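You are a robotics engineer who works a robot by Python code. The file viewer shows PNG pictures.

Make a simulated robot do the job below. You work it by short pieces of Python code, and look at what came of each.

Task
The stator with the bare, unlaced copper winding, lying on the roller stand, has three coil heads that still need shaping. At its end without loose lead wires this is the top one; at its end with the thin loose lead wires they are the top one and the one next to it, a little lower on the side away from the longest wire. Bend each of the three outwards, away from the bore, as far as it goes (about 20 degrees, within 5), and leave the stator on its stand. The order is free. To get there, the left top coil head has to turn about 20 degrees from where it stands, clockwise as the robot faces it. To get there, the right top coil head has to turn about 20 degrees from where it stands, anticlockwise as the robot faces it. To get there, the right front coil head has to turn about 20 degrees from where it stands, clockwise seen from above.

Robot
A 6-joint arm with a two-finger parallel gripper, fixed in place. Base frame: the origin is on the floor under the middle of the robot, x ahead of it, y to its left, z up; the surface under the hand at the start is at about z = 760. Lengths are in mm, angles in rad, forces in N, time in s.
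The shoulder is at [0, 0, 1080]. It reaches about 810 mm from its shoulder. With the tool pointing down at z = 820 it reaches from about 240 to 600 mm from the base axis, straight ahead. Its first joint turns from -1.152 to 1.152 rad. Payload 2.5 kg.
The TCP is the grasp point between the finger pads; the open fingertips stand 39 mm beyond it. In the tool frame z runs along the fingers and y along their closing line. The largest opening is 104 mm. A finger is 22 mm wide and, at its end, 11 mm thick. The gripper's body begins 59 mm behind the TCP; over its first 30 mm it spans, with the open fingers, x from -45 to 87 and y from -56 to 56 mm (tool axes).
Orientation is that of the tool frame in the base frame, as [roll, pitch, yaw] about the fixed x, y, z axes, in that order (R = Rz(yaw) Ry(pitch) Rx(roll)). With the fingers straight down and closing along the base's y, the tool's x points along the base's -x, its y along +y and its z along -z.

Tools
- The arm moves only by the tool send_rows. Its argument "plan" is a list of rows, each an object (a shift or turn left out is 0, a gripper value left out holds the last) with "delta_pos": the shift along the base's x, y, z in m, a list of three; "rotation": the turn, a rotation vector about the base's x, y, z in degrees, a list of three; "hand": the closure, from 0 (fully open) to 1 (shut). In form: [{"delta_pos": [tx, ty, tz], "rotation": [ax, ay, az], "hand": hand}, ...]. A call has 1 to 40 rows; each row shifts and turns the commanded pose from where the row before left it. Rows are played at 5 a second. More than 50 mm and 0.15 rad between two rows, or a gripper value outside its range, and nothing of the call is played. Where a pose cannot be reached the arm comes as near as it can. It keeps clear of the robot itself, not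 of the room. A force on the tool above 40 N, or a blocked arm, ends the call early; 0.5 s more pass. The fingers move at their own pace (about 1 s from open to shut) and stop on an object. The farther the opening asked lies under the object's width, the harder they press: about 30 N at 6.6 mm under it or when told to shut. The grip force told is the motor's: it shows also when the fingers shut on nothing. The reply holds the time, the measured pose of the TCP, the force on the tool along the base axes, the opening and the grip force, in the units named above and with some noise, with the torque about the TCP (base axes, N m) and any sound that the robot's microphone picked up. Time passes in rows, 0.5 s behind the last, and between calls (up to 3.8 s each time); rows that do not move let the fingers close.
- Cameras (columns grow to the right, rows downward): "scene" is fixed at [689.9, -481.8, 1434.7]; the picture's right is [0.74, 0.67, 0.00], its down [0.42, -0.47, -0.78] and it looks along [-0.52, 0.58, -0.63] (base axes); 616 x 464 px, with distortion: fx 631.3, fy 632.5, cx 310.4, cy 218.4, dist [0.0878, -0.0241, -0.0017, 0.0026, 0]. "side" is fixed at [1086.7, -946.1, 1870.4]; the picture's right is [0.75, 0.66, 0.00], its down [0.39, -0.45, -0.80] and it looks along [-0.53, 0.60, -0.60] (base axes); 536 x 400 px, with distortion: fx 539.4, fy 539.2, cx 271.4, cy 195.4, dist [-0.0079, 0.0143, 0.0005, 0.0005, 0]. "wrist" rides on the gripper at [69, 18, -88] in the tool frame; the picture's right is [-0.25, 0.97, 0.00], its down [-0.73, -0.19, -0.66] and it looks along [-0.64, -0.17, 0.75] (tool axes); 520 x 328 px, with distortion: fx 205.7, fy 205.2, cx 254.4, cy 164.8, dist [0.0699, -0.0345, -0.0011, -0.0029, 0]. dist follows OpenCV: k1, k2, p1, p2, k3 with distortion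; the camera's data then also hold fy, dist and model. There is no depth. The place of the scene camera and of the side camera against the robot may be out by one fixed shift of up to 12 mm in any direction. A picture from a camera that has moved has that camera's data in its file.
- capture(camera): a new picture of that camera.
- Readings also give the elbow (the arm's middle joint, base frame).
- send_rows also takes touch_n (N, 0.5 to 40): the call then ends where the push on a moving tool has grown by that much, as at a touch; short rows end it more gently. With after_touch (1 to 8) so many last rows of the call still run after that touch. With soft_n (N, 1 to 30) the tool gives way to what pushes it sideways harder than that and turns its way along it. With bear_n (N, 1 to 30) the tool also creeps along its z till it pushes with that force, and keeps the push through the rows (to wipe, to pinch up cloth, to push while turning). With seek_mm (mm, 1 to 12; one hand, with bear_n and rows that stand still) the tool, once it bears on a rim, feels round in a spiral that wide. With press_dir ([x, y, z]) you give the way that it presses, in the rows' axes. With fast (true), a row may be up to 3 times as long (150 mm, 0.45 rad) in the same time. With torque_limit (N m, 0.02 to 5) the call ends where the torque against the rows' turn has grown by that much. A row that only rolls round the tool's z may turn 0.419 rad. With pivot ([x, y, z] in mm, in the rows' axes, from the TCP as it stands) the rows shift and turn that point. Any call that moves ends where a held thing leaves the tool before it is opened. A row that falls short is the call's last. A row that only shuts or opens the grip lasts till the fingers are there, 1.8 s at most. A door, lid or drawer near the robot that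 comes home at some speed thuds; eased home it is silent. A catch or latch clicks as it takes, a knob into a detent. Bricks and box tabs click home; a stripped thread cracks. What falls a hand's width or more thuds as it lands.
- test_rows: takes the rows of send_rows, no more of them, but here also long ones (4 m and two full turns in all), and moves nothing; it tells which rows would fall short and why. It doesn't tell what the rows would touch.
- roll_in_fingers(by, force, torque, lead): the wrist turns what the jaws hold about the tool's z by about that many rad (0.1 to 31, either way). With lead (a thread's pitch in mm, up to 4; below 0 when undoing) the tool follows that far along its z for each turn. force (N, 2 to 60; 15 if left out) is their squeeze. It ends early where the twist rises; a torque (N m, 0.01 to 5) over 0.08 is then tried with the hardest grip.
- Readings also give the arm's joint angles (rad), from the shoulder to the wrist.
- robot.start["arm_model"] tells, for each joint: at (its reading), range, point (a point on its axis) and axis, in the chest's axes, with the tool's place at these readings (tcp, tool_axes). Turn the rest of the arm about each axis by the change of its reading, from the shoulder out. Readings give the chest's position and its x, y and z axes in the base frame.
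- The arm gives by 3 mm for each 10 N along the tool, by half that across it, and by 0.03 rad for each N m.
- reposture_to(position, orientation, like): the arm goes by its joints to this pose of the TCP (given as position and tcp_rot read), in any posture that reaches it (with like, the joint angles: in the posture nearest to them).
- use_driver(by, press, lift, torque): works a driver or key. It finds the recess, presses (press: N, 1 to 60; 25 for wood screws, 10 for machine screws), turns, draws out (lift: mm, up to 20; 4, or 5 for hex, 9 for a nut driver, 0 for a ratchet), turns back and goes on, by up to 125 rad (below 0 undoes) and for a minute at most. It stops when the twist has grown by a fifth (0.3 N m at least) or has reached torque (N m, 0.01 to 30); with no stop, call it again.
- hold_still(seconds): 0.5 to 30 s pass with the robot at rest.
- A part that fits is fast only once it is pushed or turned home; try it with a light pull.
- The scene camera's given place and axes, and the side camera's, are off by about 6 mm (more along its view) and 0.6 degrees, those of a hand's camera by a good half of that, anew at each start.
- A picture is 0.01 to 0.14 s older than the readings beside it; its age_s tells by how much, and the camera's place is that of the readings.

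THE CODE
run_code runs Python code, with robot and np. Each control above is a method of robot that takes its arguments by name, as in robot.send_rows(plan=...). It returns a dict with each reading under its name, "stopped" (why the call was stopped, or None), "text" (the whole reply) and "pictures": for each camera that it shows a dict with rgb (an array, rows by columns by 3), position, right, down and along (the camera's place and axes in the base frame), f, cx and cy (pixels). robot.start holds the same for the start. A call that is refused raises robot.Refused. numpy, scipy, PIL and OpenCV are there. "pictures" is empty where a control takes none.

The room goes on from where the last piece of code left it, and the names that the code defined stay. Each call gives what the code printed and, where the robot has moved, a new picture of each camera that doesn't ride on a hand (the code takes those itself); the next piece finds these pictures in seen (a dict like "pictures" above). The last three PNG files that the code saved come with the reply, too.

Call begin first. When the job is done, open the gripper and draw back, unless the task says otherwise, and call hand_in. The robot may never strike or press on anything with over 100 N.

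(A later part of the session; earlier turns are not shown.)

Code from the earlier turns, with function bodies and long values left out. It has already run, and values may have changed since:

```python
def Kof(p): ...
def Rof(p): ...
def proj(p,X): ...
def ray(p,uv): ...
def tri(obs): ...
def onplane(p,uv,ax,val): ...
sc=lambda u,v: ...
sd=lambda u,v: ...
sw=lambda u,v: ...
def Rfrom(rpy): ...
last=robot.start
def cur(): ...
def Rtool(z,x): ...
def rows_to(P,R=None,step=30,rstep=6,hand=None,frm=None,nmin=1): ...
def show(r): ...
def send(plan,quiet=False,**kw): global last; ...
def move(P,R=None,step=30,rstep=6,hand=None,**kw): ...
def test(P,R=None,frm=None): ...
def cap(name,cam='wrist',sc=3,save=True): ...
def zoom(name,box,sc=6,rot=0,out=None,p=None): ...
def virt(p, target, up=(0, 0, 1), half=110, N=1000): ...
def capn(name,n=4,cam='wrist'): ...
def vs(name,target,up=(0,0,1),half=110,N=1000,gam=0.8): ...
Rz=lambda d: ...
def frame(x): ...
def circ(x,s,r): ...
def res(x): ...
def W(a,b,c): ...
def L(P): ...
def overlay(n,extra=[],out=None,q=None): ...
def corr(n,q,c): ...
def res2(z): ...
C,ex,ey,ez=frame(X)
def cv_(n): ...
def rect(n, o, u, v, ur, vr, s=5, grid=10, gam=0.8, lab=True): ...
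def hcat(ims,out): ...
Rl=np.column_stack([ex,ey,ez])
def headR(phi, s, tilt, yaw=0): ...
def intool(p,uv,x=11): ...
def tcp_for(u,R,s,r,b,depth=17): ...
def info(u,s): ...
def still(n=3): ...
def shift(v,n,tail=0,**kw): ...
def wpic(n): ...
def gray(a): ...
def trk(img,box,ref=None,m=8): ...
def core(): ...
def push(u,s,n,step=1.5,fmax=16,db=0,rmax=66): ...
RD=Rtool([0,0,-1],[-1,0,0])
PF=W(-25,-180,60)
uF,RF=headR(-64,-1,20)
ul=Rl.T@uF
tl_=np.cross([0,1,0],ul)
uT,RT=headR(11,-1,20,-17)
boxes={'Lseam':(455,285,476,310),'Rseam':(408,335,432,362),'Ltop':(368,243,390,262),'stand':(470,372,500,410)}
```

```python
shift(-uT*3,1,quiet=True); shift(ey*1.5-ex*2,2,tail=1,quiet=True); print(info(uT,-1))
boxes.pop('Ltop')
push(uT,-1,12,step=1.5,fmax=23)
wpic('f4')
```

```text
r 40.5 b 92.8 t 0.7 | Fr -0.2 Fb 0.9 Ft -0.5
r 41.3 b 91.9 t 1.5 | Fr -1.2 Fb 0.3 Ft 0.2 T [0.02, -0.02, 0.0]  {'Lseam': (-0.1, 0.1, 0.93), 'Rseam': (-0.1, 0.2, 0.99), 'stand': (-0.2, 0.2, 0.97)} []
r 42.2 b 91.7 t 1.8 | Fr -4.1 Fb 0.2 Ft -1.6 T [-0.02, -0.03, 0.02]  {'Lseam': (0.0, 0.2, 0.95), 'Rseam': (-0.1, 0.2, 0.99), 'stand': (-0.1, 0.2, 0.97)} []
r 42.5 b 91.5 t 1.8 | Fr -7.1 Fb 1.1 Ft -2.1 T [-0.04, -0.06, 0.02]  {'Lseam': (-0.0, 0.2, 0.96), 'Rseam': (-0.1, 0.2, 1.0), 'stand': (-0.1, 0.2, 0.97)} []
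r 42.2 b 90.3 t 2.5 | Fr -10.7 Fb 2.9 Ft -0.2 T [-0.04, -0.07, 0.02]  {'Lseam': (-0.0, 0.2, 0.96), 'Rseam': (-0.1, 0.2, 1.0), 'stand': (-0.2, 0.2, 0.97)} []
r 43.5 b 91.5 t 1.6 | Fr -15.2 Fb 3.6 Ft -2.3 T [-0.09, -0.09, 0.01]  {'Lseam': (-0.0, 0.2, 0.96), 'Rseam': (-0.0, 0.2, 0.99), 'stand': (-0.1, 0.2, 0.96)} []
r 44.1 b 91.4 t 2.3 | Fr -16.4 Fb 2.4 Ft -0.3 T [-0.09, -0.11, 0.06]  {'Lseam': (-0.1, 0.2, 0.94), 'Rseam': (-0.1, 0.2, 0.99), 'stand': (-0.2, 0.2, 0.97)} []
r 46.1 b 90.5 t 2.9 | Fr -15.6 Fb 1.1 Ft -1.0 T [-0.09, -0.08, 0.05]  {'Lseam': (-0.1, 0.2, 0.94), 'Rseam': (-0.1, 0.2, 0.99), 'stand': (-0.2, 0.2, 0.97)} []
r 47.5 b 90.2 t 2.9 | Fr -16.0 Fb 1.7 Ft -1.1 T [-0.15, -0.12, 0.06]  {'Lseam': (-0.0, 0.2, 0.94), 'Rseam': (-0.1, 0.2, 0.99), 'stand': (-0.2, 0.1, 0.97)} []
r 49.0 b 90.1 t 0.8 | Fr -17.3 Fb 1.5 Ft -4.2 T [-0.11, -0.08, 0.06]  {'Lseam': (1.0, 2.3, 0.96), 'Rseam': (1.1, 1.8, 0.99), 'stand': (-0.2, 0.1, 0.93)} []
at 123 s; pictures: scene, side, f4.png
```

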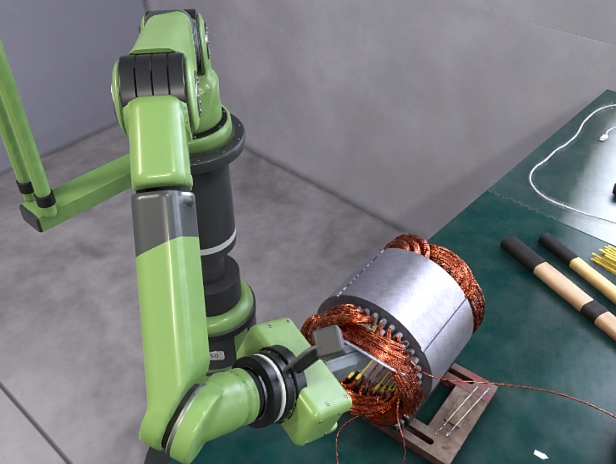

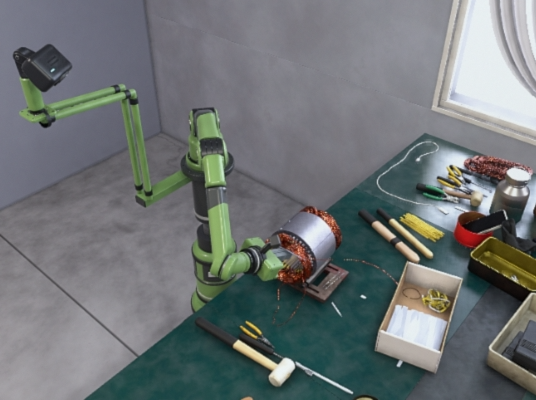

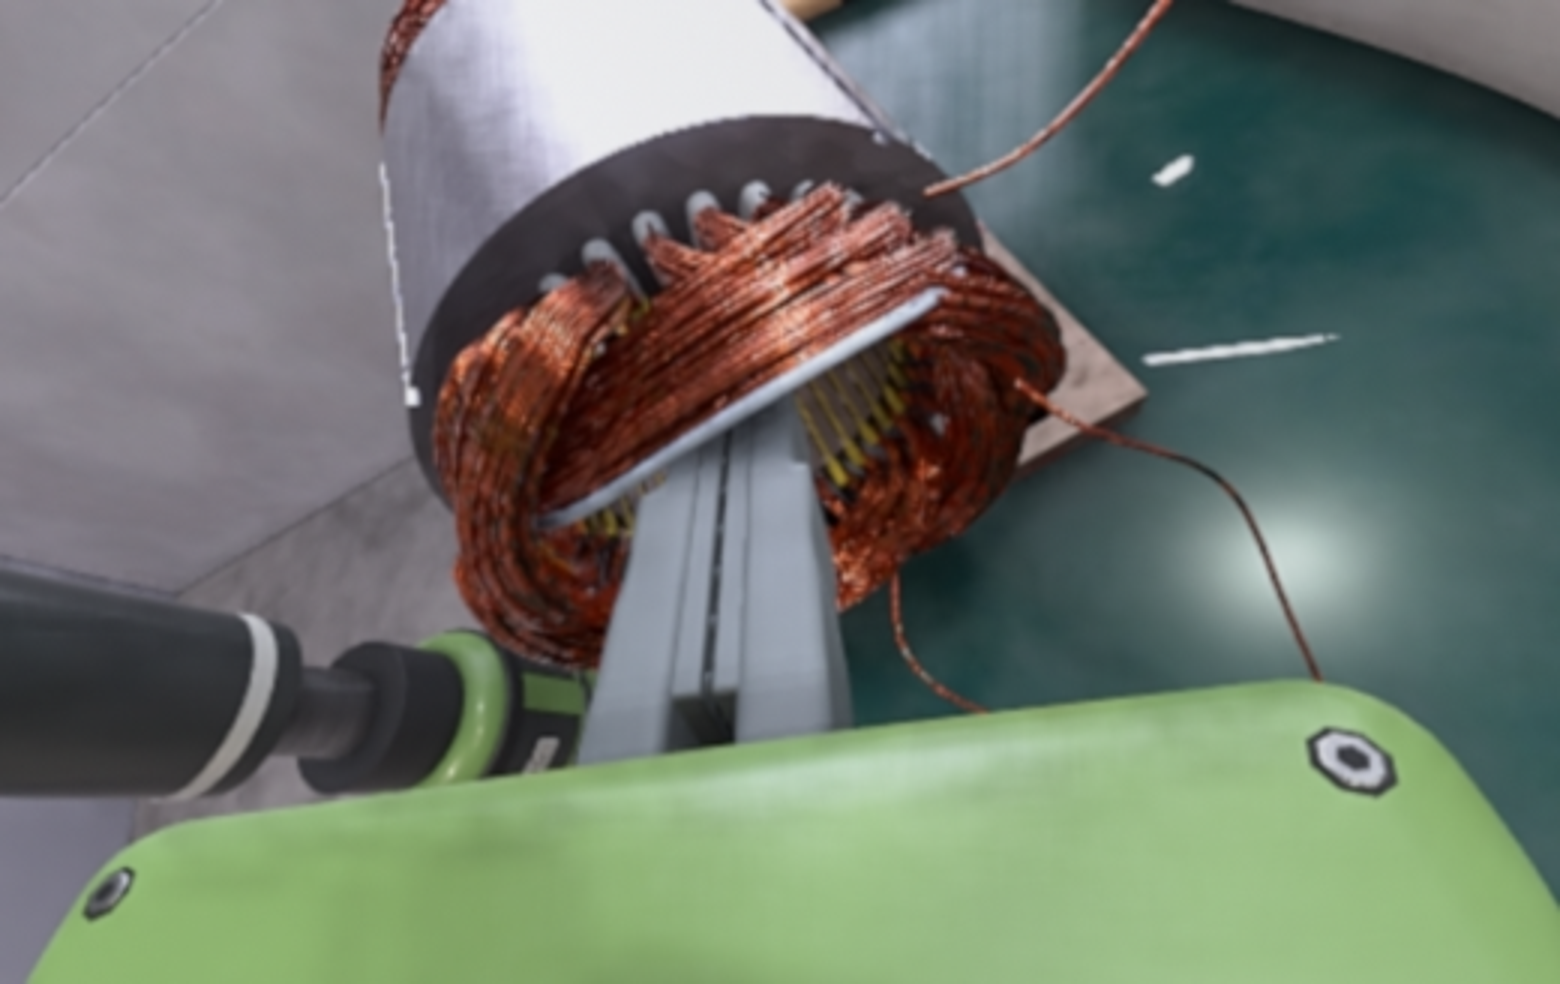

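```python
shift(-uT*6,3,tail=1,quiet=True); print(info(uT,-1),core())
shift(ex*4,2,tail=1,quiet=True); print(info(uT,-1))
REF=gray(robot.capture(camera='scene')['pictures']['scene']['rgb'])
uT2=np.sin(np.radians(13))*ex+np.cos(np.radians(13))*ez
push(uT2,-1,12,step=1.4,fmax=24)
wpic('f5')
```

```text
r 48.4 b 90.5 t 0.8 | Fr 0.1 Fb 0.1 Ft 0.0 {'Lseam': (1.0, 2.0, 0.96), 'Rseam': (1.1, 1.9, 0.98), 'stand': (-0.2, 0.2, 0.92)}
r 49.3 b 91.8 t -1.4 | Fr 1.3 Fb 0.1 Ft -0.4
r 49.6 b 91.7 t -0.7 | Fr -0.7 Fb 0.8 Ft -0.7 T [0.01, 0.03, 0.0]  {'Lseam': (-0.0, 0.0, 1.0), 'Rseam': (-0.0, 0.0, 1.0), 'stand': (-0.0, -0.1, 0.99)} []
r 49.9 b 91.6 t -0.6 | Fr -3.2 Fb -0.1 Ft -1.1 T [-0.02, -0.03, 0.02]  {'Lseam': (-0.0, 0.1, 1.0), 'Rseam': (-0.0, -0.0, 1.0), 'stand': (-0.0, -0.0, 0.99)} []
r 52.1 b 91.0 t 0.4 | Fr -7.4 Fb 0.4 Ft -1.9 T [-0.06, -0.04, -0.01]  {'Lseam': (-0.0, 0.3, 0.98), 'Rseam': (0.1, -0.0, 0.99), 'stand': (0.0, -0.0, 0.99)} []
r 52.5 b 90.8 t 0.5 | Fr -10.8 Fb 2.4 Ft 0.9 T [-0.08, -0.08, 0.01]  {'Lseam': (-0.0, 0.3, 0.98), 'Rseam': (0.1, -0.1, 0.99), 'stand': (0.0, -0.0, 0.99)} []
r 51.0 b 89.8 t 0.6 | Fr -14.1 Fb 2.7 Ft -2.6 T [-0.1, -0.1, 0.04]  {'Lseam': (-0.0, 0.1, 0.99), 'Rseam': (0.1, -0.1, 1.0), 'stand': (0.0, -0.0, 0.99)} []
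r 52.7 b 90.9 t -0.1 | Fr -17.4 Fb 1.1 Ft -0.9 T [-0.14, -0.11, 0.06]  {'Lseam': (-0.0, 0.4, 0.98), 'Rseam': (0.1, -0.1, 0.99), 'stand': (0.1, 0.0, 0.99)} []
r 53.2 b 90.8 t -0.0 | Fr -16.7 Fb 1.4 Ft -1.5 T [-0.09, -0.11, 0.04]  {'Lseam': (-0.0, 0.4, 0.98), 'Rseam': (0.1, -0.1, 0.99), 'stand': (0.1, 0.0, 0.99)} []
r 54.5 b 88.7 t -0.2 | Fr -17.0 Fb 0.8 Ft -0.8 T [-0.16, -0.09, 0.05]  {'Lseam': (-0.0, 0.4, 0.98), 'Rseam': (0.1, -0.1, 0.99), 'stand': (0.0, -0.0, 0.99)} []
r 57.1 b 90.9 t 0.7 | Fr -17.7 Fb -1.4 Ft -2.3 T [-0.19, -0.11, 0.03]  {'Lseam': (-0.0, 0.4, 0.98), 'Rseam': (0.1, -0.1, 0.98), 'stand': (0.0, -0.0, 0.99)} []
r 58.4 b 90.8 t 0.4 | Fr -18.7 Fb -0.3 Ft -0.9 T [-0.19, -0.15, 0.0]  {'Lseam': (-0.0, 0.4, 0.98), 'Rseam': (0.1, -0.1, 0.98), 'stand': (0.0, -0.0, 0.99)} []
r 58.5 b 90.8 t 0.4 | Fr -21.3 Fb -0.7 Ft -1.7 T [-0.21, -0.14, 0.0]  {'Lseam': (-0.1, 0.4, 0.98), 'Rseam': (0.2, -0.0, 0.98), 'stand': (0.0, -0.0, 0.99)} []
r 58.6 b 90.8 t 0.5 | Fr -25.1 Fb 1.1 Ft -1.9 T [-0.25, -0.13, 0.03]  {'Lseam': (0.1, 0.1, 0.97), 'Rseam': (0.3, -0.1, 0.96), 'stand': (0.1, -0.0, 0.98)} []
at 136 s; pictures: scene, side, f5.png
```

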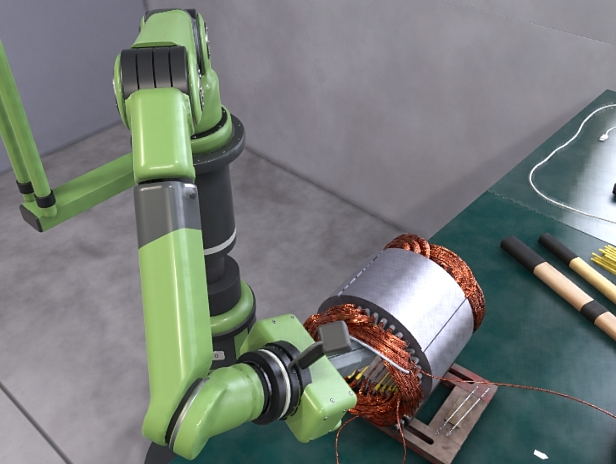

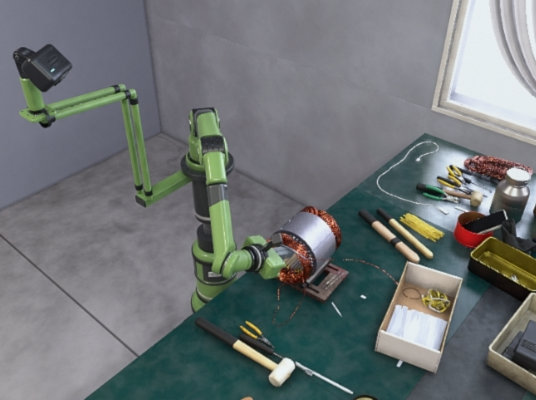

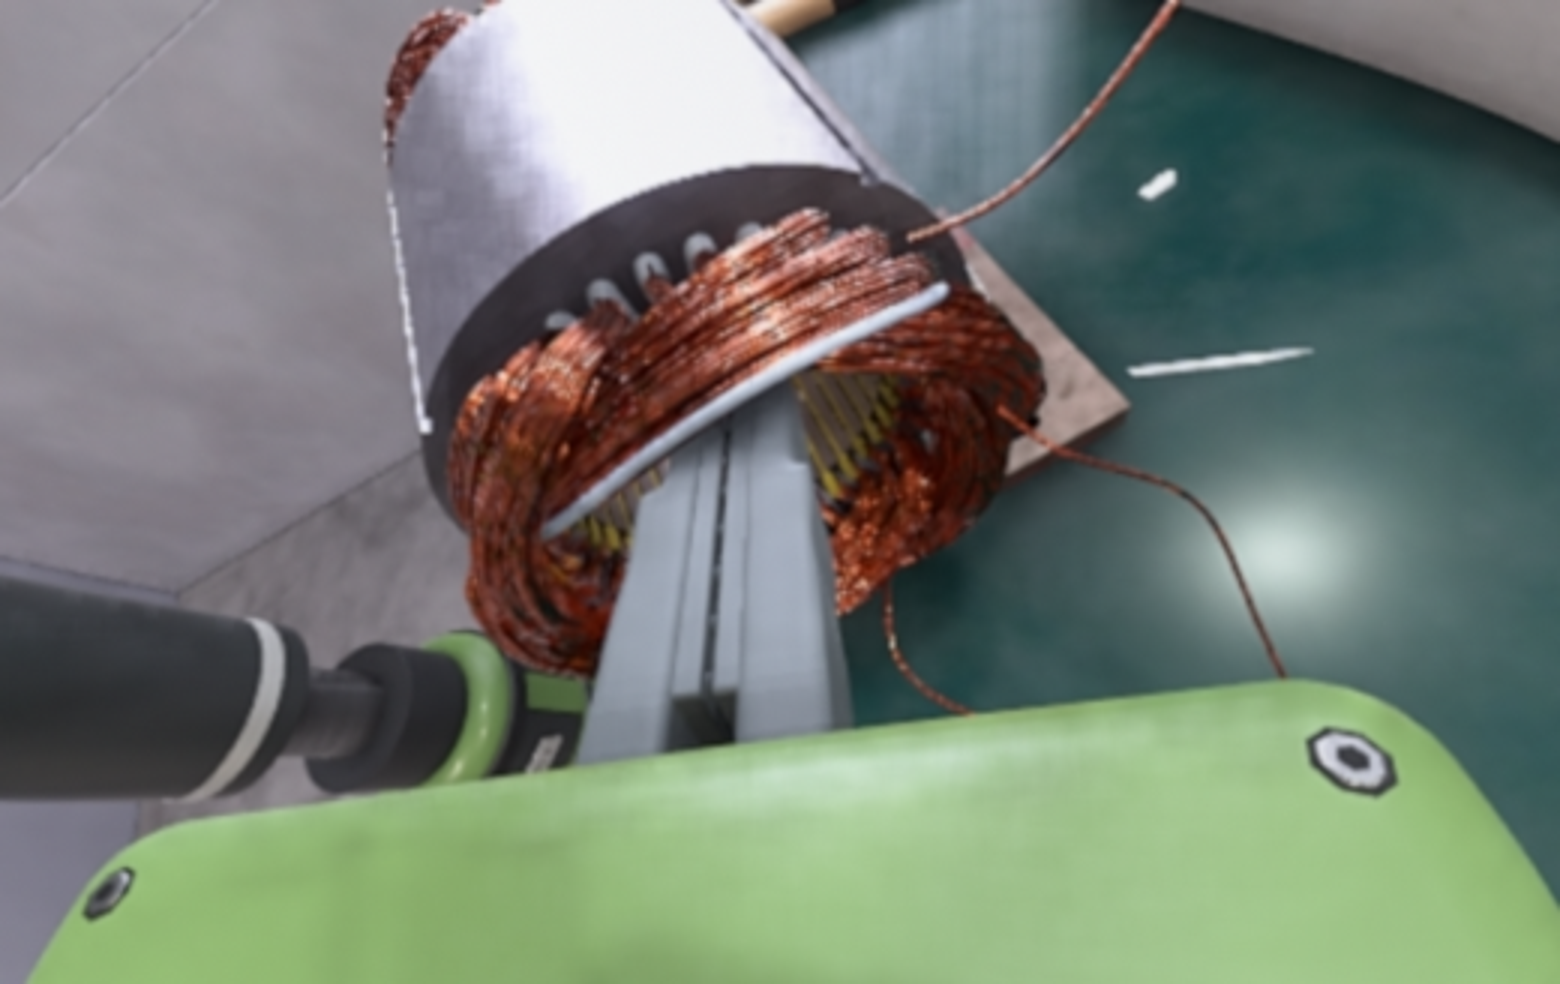

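```python
shift(-uT2*16,8,tail=1); print(info(uT2,-1))
move(tcp_for(uT,RT,-1,30,92),RT,step=5); capn('f6')
move(tcp_for(uT,RT,-1,30,150),RT,step=10,touch_n=5); print(core())
move(W(0,-185,80),RT)
move(W(-10,-190,150),RD)
move([370,-115,1000],Rtool([0,0,-1],[-1,0,0]),hand=0.0); send(still(4))
capn('g1')
move([470,-115,1000],Rtool([-0.15,0,-1],[-1,0,0])); capn('g2')
move([390,-120,1030],Rtool([0,0,-1],[0,-1,0])); capn('g3')
move([390,-200,980],Rtool([0,0.2,-1],[0,-1,0])); capn('g4')
move([400,-215,920],Rtool([0,0.5,-1],[0,-1,0])); capn('g5')
move([402,-225,898],Rtool([0,0.7,-1],[0,-1,0])); capn('g6')
hcat([rect(n,(0,-95,0),(1,0,0),(0,0,1),(-85,85),(-80,85)) for n in('a3','g5')],'r1.png')
hcat([rect(n,(0,-95,0),(1,0,0),(0,0,1),(-85,85),(-80,85)) for n in('a6','g6')],'r2.png')
hcat([rect(n,(0,0,50),(0,1,0),(1,0,0),(-30,-120),(-80,80)) for n in('b2','g2')]+[rect(n,(-40,0,25),(0,1,0),(.5,0,.87),(-30,-120),(-80,80)) for n in('b1','g1')],'r3.png')
```

```text
t 138.3 pos [434.6, -138.1, 904.1] rot [-2.691, -1.126, 0.944] F [-0.1, -0.6, 0.2] T [-0.02, 0.02, -0.03] w 0.0 ff 28.4 stop None
r 50.6 b 91.2 t -2.1 | Fr 0.2 Fb 0.6 Ft 0.2
t 139.7 pos [426.4, -139.8, 883.2] rot [-2.691, -1.126, 0.944] F [0.5, 0.6, 0.4] T [0.02, 0.02, -0.02] w 0.0 ff 27.8 stop None
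t 142.5 pos [431.1, -196.7, 885.1] rot [-2.717, -1.132, 0.967] F [-0.7, -0.1, -0.4] T [0.01, -0.03, -0.03] w 0.0 ff 27.6 stop None
{'Lseam': (0.1, 0.2, 0.98), 'Rseam': (0.1, 0.1, 0.99), 'stand': (0.0, 0.0, 0.98)}
t 143.6 pos [433.7, -225.0, 944.0] rot [-2.691, -1.121, 0.945] F [-0.4, 0.6, -0.1] T [-0.03, 0.0, -0.03] w 0.0 ff 27.8 stop None
t 148.4 pos [422.3, -230.5, 1013.4] rot [3.138, 0.0, -3.138] F [-0.2, 0.5, -0.9] T [-0.03, -0.05, 0.0] w 0.0 ff 27.4 stop None
t 149.8 pos [368.5, -117.9, 1000.8] rot [3.14, 0.001, 3.139] F [-0.1, -0.1, 0.3] T [-0.02, -0.02, 0.0] w 104.1 ff 0.0 stop None
t 150.7 pos [368.8, -118.3, 1000.9] rot [3.138, 0.0, 3.139] F [-0.5, -0.2, 0.2] T [0.02, -0.02, 0.0] w 104.1 ff 0.0 stop None
t 152.0 pos [469.2, -113.6, 1000.3] rot [-3.14, -0.15, -3.139] F [0.6, 0.7, -0.3] T [0.0, 0.05, -0.02] w 104.1 ff 0.1 stop None
t 155.7 pos [392.2, -119.7, 1030.7] rot [-3.139, -0.005, -1.569] F [-0.2, -0.1, -0.7] T [0.0, 0.03, 0.0] w 104.1 ff 0.1 stop None
t 156.9 pos [390.3, -201.1, 977.7] rot [3.14, 0.207, -1.574] F [0.1, 0.0, -0.7] T [0.03, 0.0, 0.0] w 104.1 ff 0.1 stop None
t 158.0 pos [398.8, -214.7, 921.4] rot [3.14, 0.463, -1.573] F [0.1, -0.5, 0.7] T [0.03, 0.01, 0.02] w 104.1 ff 0.1 stop None
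t 158.9 pos [403.4, -224.0, 897.4] rot [3.139, 0.605, -1.572] F [0.6, -0.4, -0.3] T [0.03, 0.03, 0.02] w 104.1 ff 0.1 stop None
at 159 s; pictures: scene, side, r1.png, r2.png, r3.png
```

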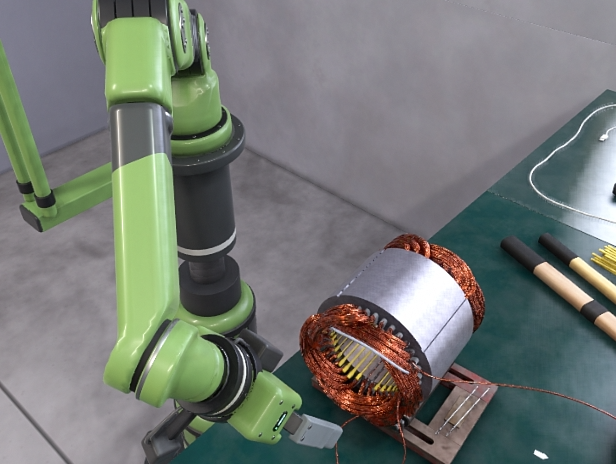

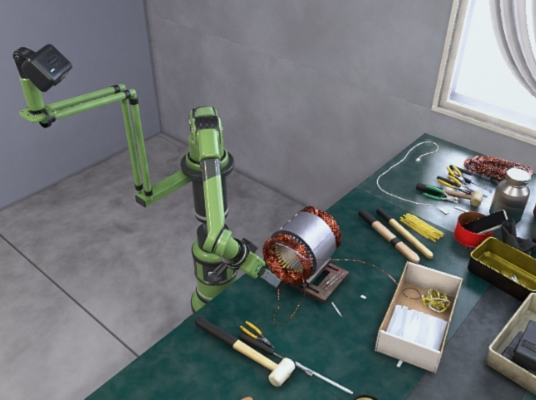

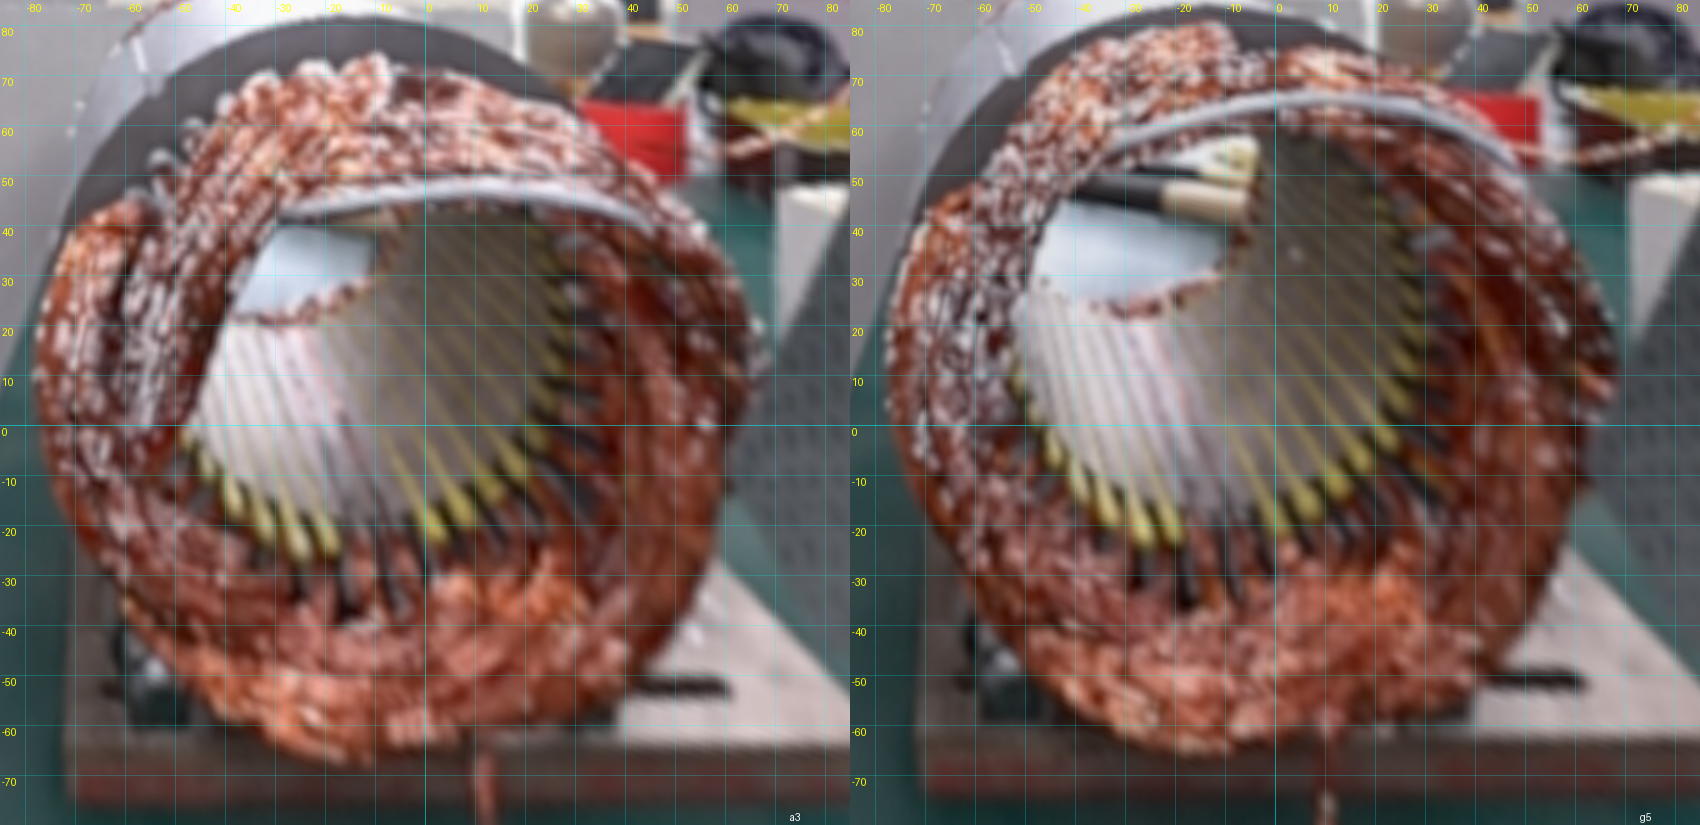

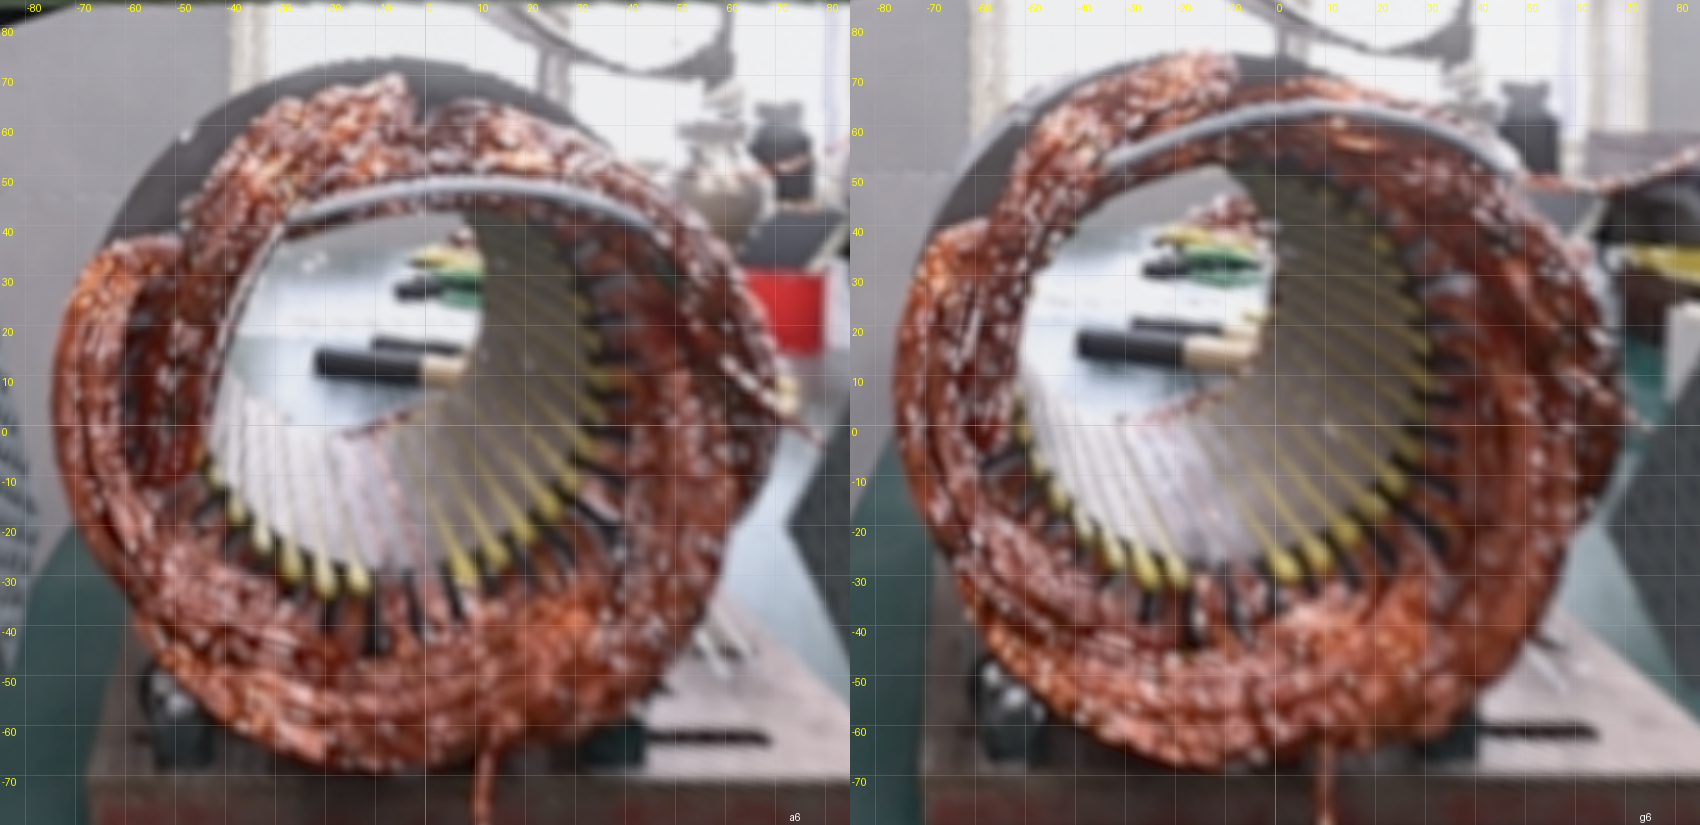

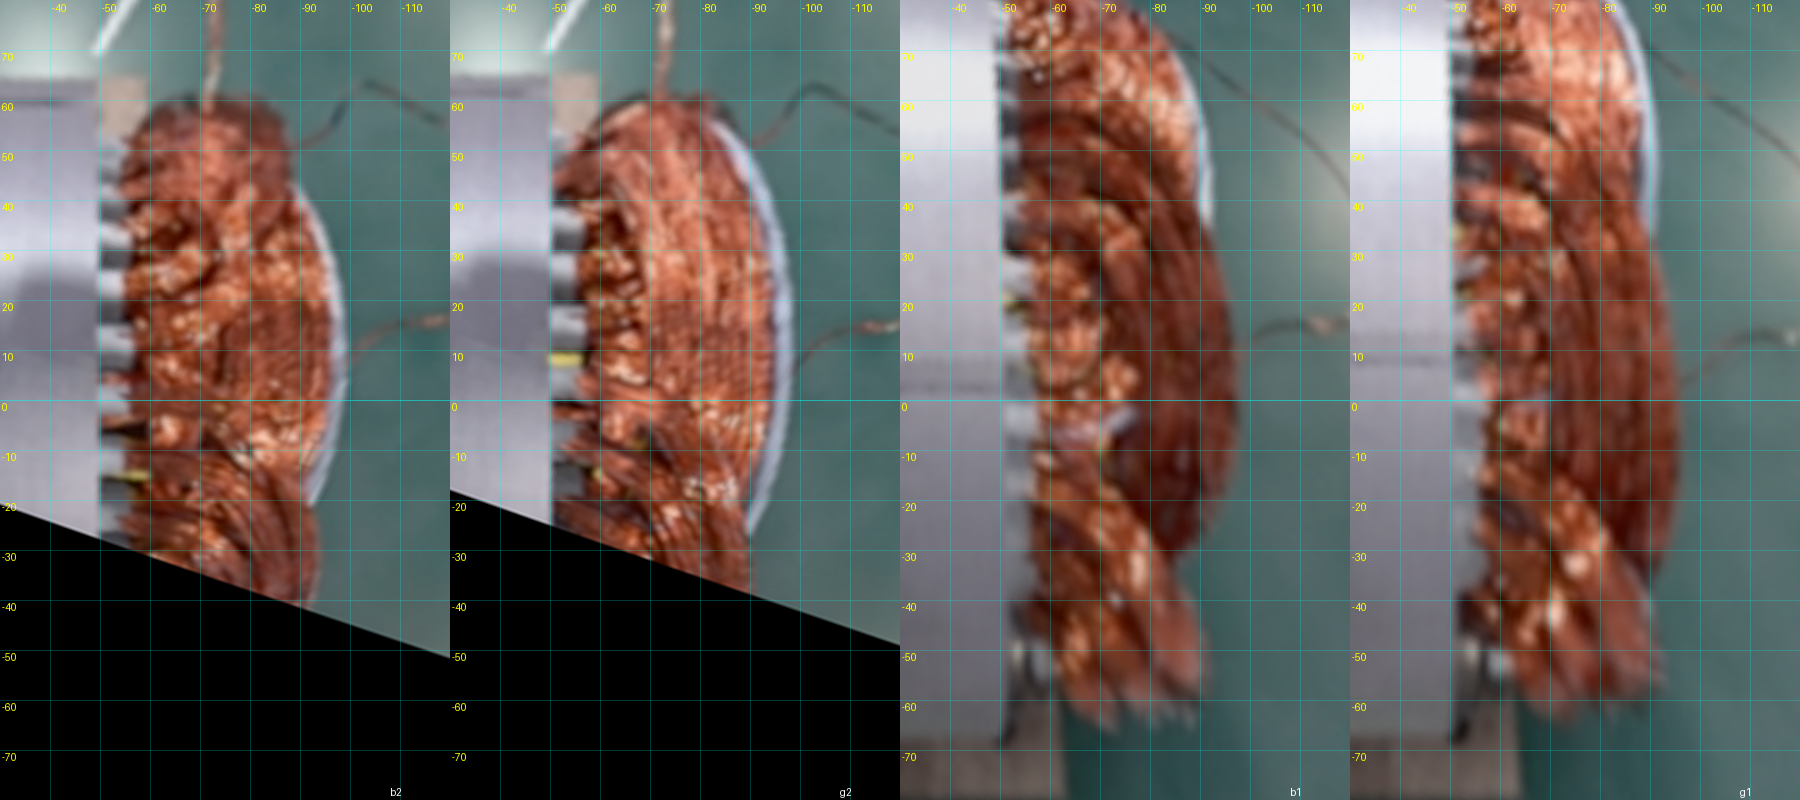

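```python
move([400,-225,1000],Rtool([0,0.1,-1],[0,-1,0]),hand=1.0)
move(W(-10,-190,150),RD)
uF2,RF2=headR(-58,-1,24)
test(PF,RF2)
move(PF,RF2)
move(tcp_for(uF2,RF2,-1,34,135),RF2,step=15)
move(tcp_for(uF2,RF2,-1,38,91),RF2,step=5,touch_n=4); print(info(uF2,-1))
if not last['stopped']:
    shift(uF2*20,20,touch_n=3); print(info(uF2,-1))
    wpic('h1')
    REF=gray(robot.capture(camera='scene')['pictures']['scene']['rgb'])
    push(uF2,-1,10,step=1.2,fmax=25)
    wpic('h2')
```

```text
t 160.3 pos [399.4, -225.6, 1001.9] rot [-3.14, 0.101, -1.573] F [-0.3, 0.1, 1.1] T [0.02, 0.02, -0.02] w 0.0 ff 29.4 stop None
t 163.9 pos [425.4, -231.0, 1010.7] rot [3.138, -0.004, -3.138] F [0.0, 0.1, -0.9] T [0.03, -0.01, 0.0] w 0.0 ff 29.6 stop None
every row is in reach
t 167.4 pos [406.3, -220.2, 924.9] rot [1.822, -0.503, 2.745] F [1.1, -0.2, -0.2] T [0.01, -0.01, 0.03] w 0.0 ff 29.5 stop None
t 168.7 pos [406.8, -186.6, 876.8] rot [1.819, -0.504, 2.741] F [0.4, 0.8, -0.1] T [0.02, -0.01, 0.02] w 0.0 ff 29.5 stop None
t 171.2 pos [400.0, -141.0, 879.8] rot [1.821, -0.503, 2.747] F [0.2, 0.9, -0.2] T [0.01, 0.0, 0.02] w 0.0 ff 29.1 stop None
r 38.4 b 90.1 t -0.3 | Fr -0.3 Fb -0.9 Ft 0.0
t 175.7 pos [385.5, -143.3, 888.5] rot [1.821, -0.503, 2.747] F [0.2, 0.1, -1.1] T [0.0, 0.01, 0.01] w 0.0 ff 29.3 stop stopped in row 20: the force on the tool changed by as much as was asked; the commanded pose now lies on the row's line, as far along as the tool got
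r 55.4 b 91.2 t 0.1 | Fr -0.8 Fb -0.1 Ft 0.8
r 56.6 b 91.7 t -1.0 | Fr -0.9 Fb 0.7 Ft 0.3 T [0.0, -0.02, -0.03]  {'Lseam': (-0.0, -0.0, 0.99), 'Rseam': (-0.1, 0.0, 1.0), 'stand': (-0.0, 0.0, 1.0)} []
r 56.7 b 91.6 t -1.1 | Fr -4.2 Fb 0.9 Ft -1.5 T [-0.01, -0.03, -0.03]  {'Lseam': (-0.1, 0.1, 0.99), 'Rseam': (-0.0, -0.0, 0.99), 'stand': (-0.0, -0.0, 0.99)} []
r 57.0 b 91.8 t -1.2 | Fr -9.0 Fb -0.3 Ft 0.2 T [-0.03, -0.08, -0.09]  {'Lseam': (-0.1, 0.1, 0.99), 'Rseam': (-0.1, -0.0, 0.99), 'stand': (-0.1, -0.0, 0.99)} []
r 57.2 b 91.7 t -1.2 | Fr -15.6 Fb 2.8 Ft -1.7 T [-0.08, -0.1, -0.14]  {'Lseam': (-0.1, 0.0, 0.99), 'Rseam': (-0.0, -0.0, 1.0), 'stand': (0.0, 0.0, 0.99)} []
r 56.0 b 90.8 t -2.3 | Fr -17.1 Fb 2.7 Ft 1.8 T [-0.15, -0.13, -0.2]  {'Lseam': (-0.0, -0.1, 0.95), 'Rseam': (-0.2, 0.0, 0.98), 'stand': (-0.1, -0.1, 0.99)} []
r 56.2 b 90.9 t -2.4 | Fr -21.9 Fb 3.0 Ft -0.6 T [-0.13, -0.12, -0.19]  {'Lseam': (-0.1, 0.1, 0.99), 'Rseam': (-0.1, -0.0, 1.0), 'stand': (0.0, 0.0, 0.99)} []
r 56.5 b 90.7 t -2.4 | Fr -25.2 Fb 4.0 Ft -2.6 T [-0.16, -0.13, -0.22]  {'Lseam': (-0.0, -0.1, 0.99), 'Rseam': (-0.2, -0.2, 0.98), 'stand': (-0.0, -0.0, 0.98)} []
at 182 s; pictures: scene, side, h1.png, h2.png
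```

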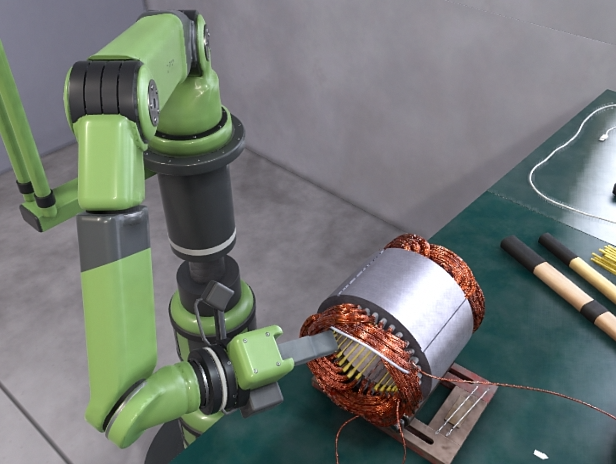

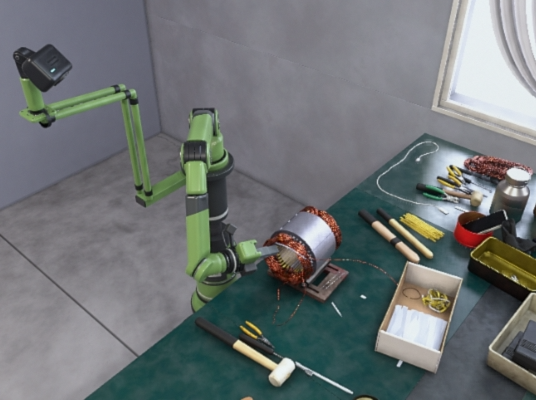

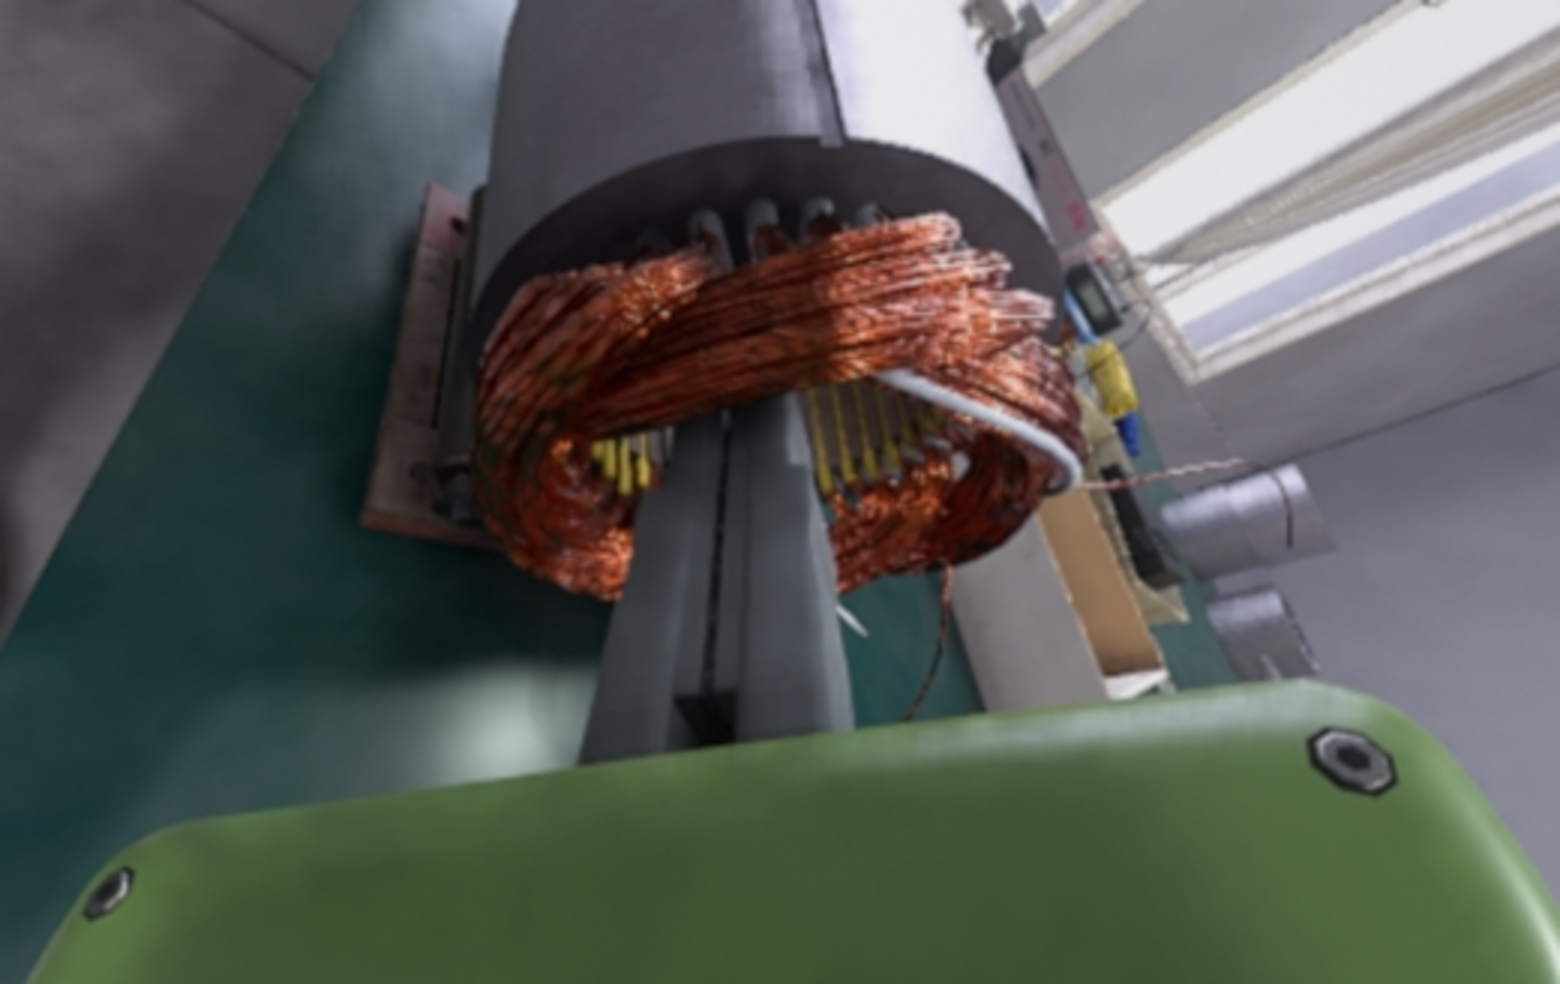

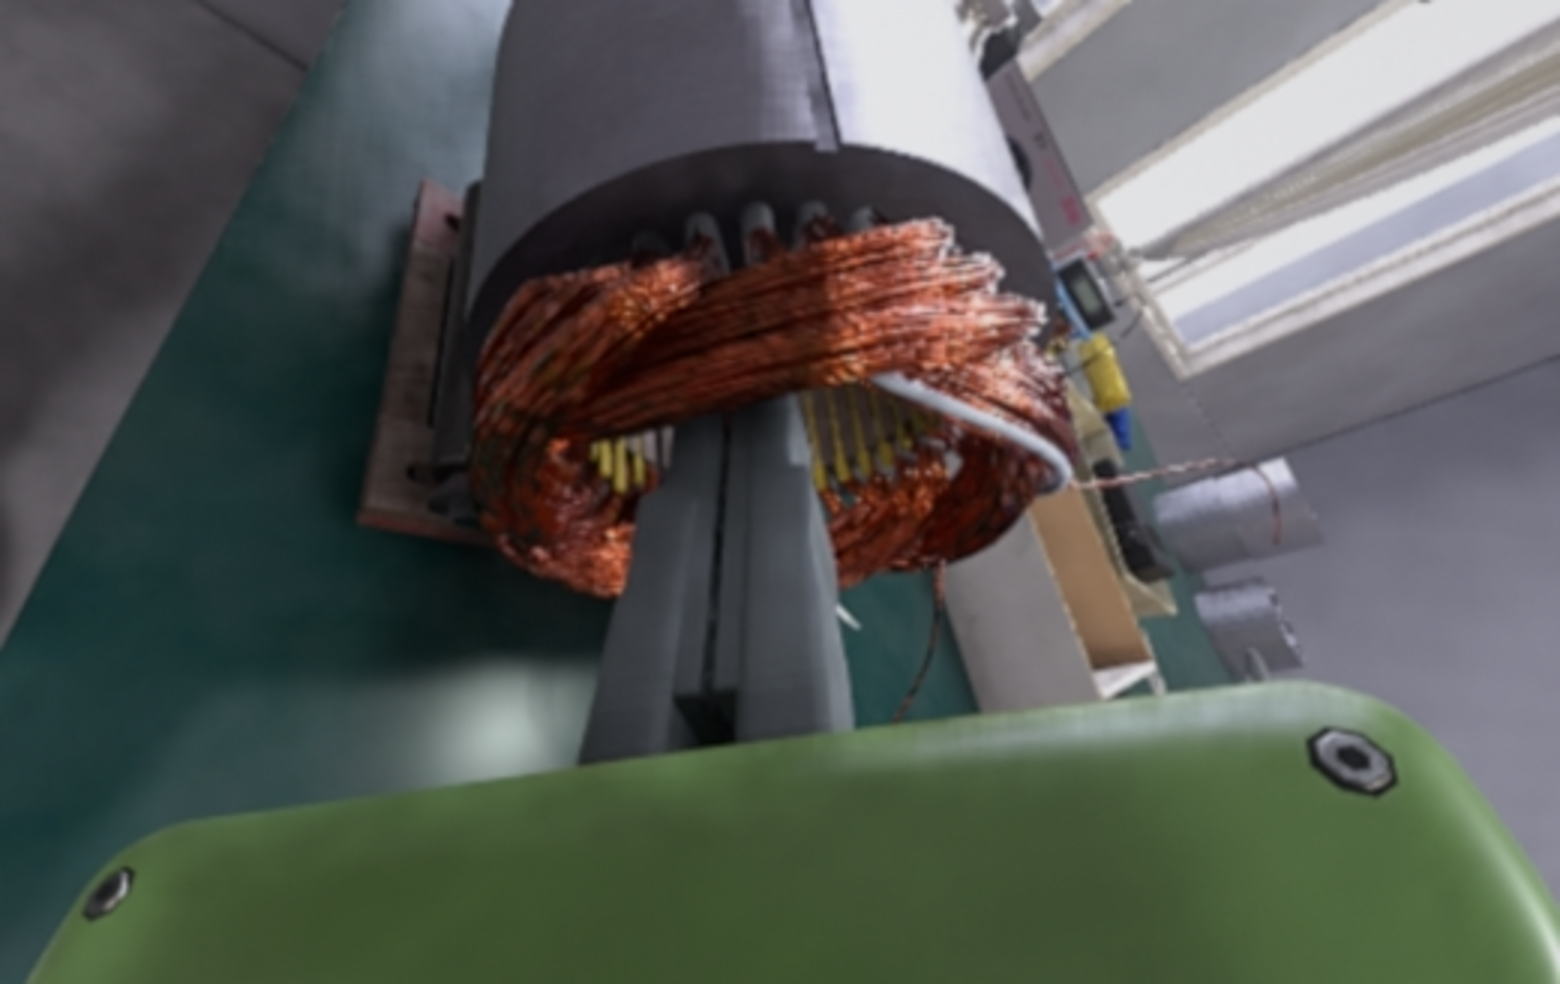

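```python
shift(-uF2*22,11,tail=1); print(info(uF2,-1))
move(tcp_for(uF2,RF2,-1,34,140),RF2,step=10,touch_n=5)
move(PF,RF2)
move(W(-10,-190,150),RD)
move([400,110,1020],RD,hand=0.0)
move([400,110,1010],Rtool([0,0,-1],[0,1,0]))
move([400,130,930],Rtool([0,-0.5,-1],[0,1,0])); capn('i1')
move([410,135,885],Rtool([0,-0.72,-1],[0,1,0])); capn('i2')
hcat([rect(n,(0,90,0),(1,0,0),(0,0,1),(85,-85),(-80,85)) for n in('c1','i1')],'r1.png')
hcat([rect(n,(0,90,0),(1,0,0),(0,0,1),(85,-85),(-80,85)) for n in('c2','i2')],'r2.png')
```

```text
t 184.8 pos [397.7, -142.9, 881.7] rot [1.82, -0.504, 2.748] F [0.5, -0.1, 0.0] T [-0.01, 0.04, 0.0] w 0.0 ff 29.2 stop None
r 41.5 b 91.8 t -0.6 | Fr -0.4 Fb 0.1 Ft -0.3
t 187.2 pos [406.5, -190.2, 875.6] rot [1.82, -0.503, 2.741] F [-0.5, -0.2, 0.4] T [0.0, -0.02, 0.01] w 0.0 ff 29.8 stop None
t 188.0 pos [407.6, -222.0, 924.4] rot [1.822, -0.503, 2.74] F [-0.7, -0.3, 0.1] T [-0.01, 0.0, 0.0] w 0.0 ff 29.2 stop None
t 191.5 pos [423.1, -232.0, 1014.7] rot [-3.139, 0.002, 3.137] F [-0.3, 0.3, 0.0] T [-0.03, -0.03, 0.01] w 0.0 ff 29.1 stop None
t 194.4 pos [399.4, 109.0, 1018.9] rot [-3.136, -0.002, 3.137] F [-0.1, 0.5, -0.4] T [0.02, 0.01, -0.03] w 103.9 ff 0.1 stop None
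t 197.9 pos [401.8, 111.5, 1010.8] rot [3.137, -0.003, 1.575] F [0.1, -0.3, -0.2] T [-0.03, 0.01, 0.01] w 103.9 ff 0.2 stop None
t 199.4 pos [399.4, 129.7, 929.2] rot [3.137, 0.468, 1.572] F [0.1, 1.2, -0.2] T [-0.01, -0.02, 0.02] w 103.9 ff 0.0 stop None
t 200.3 pos [407.1, 135.5, 882.5] rot [-3.138, 0.623, 1.566] F [-0.3, -0.3, -0.5] T [-0.01, -0.03, -0.01] w 103.9 ff 0.1 stop None
at 200 s; pictures: scene, side, r1.png, r2.png
```

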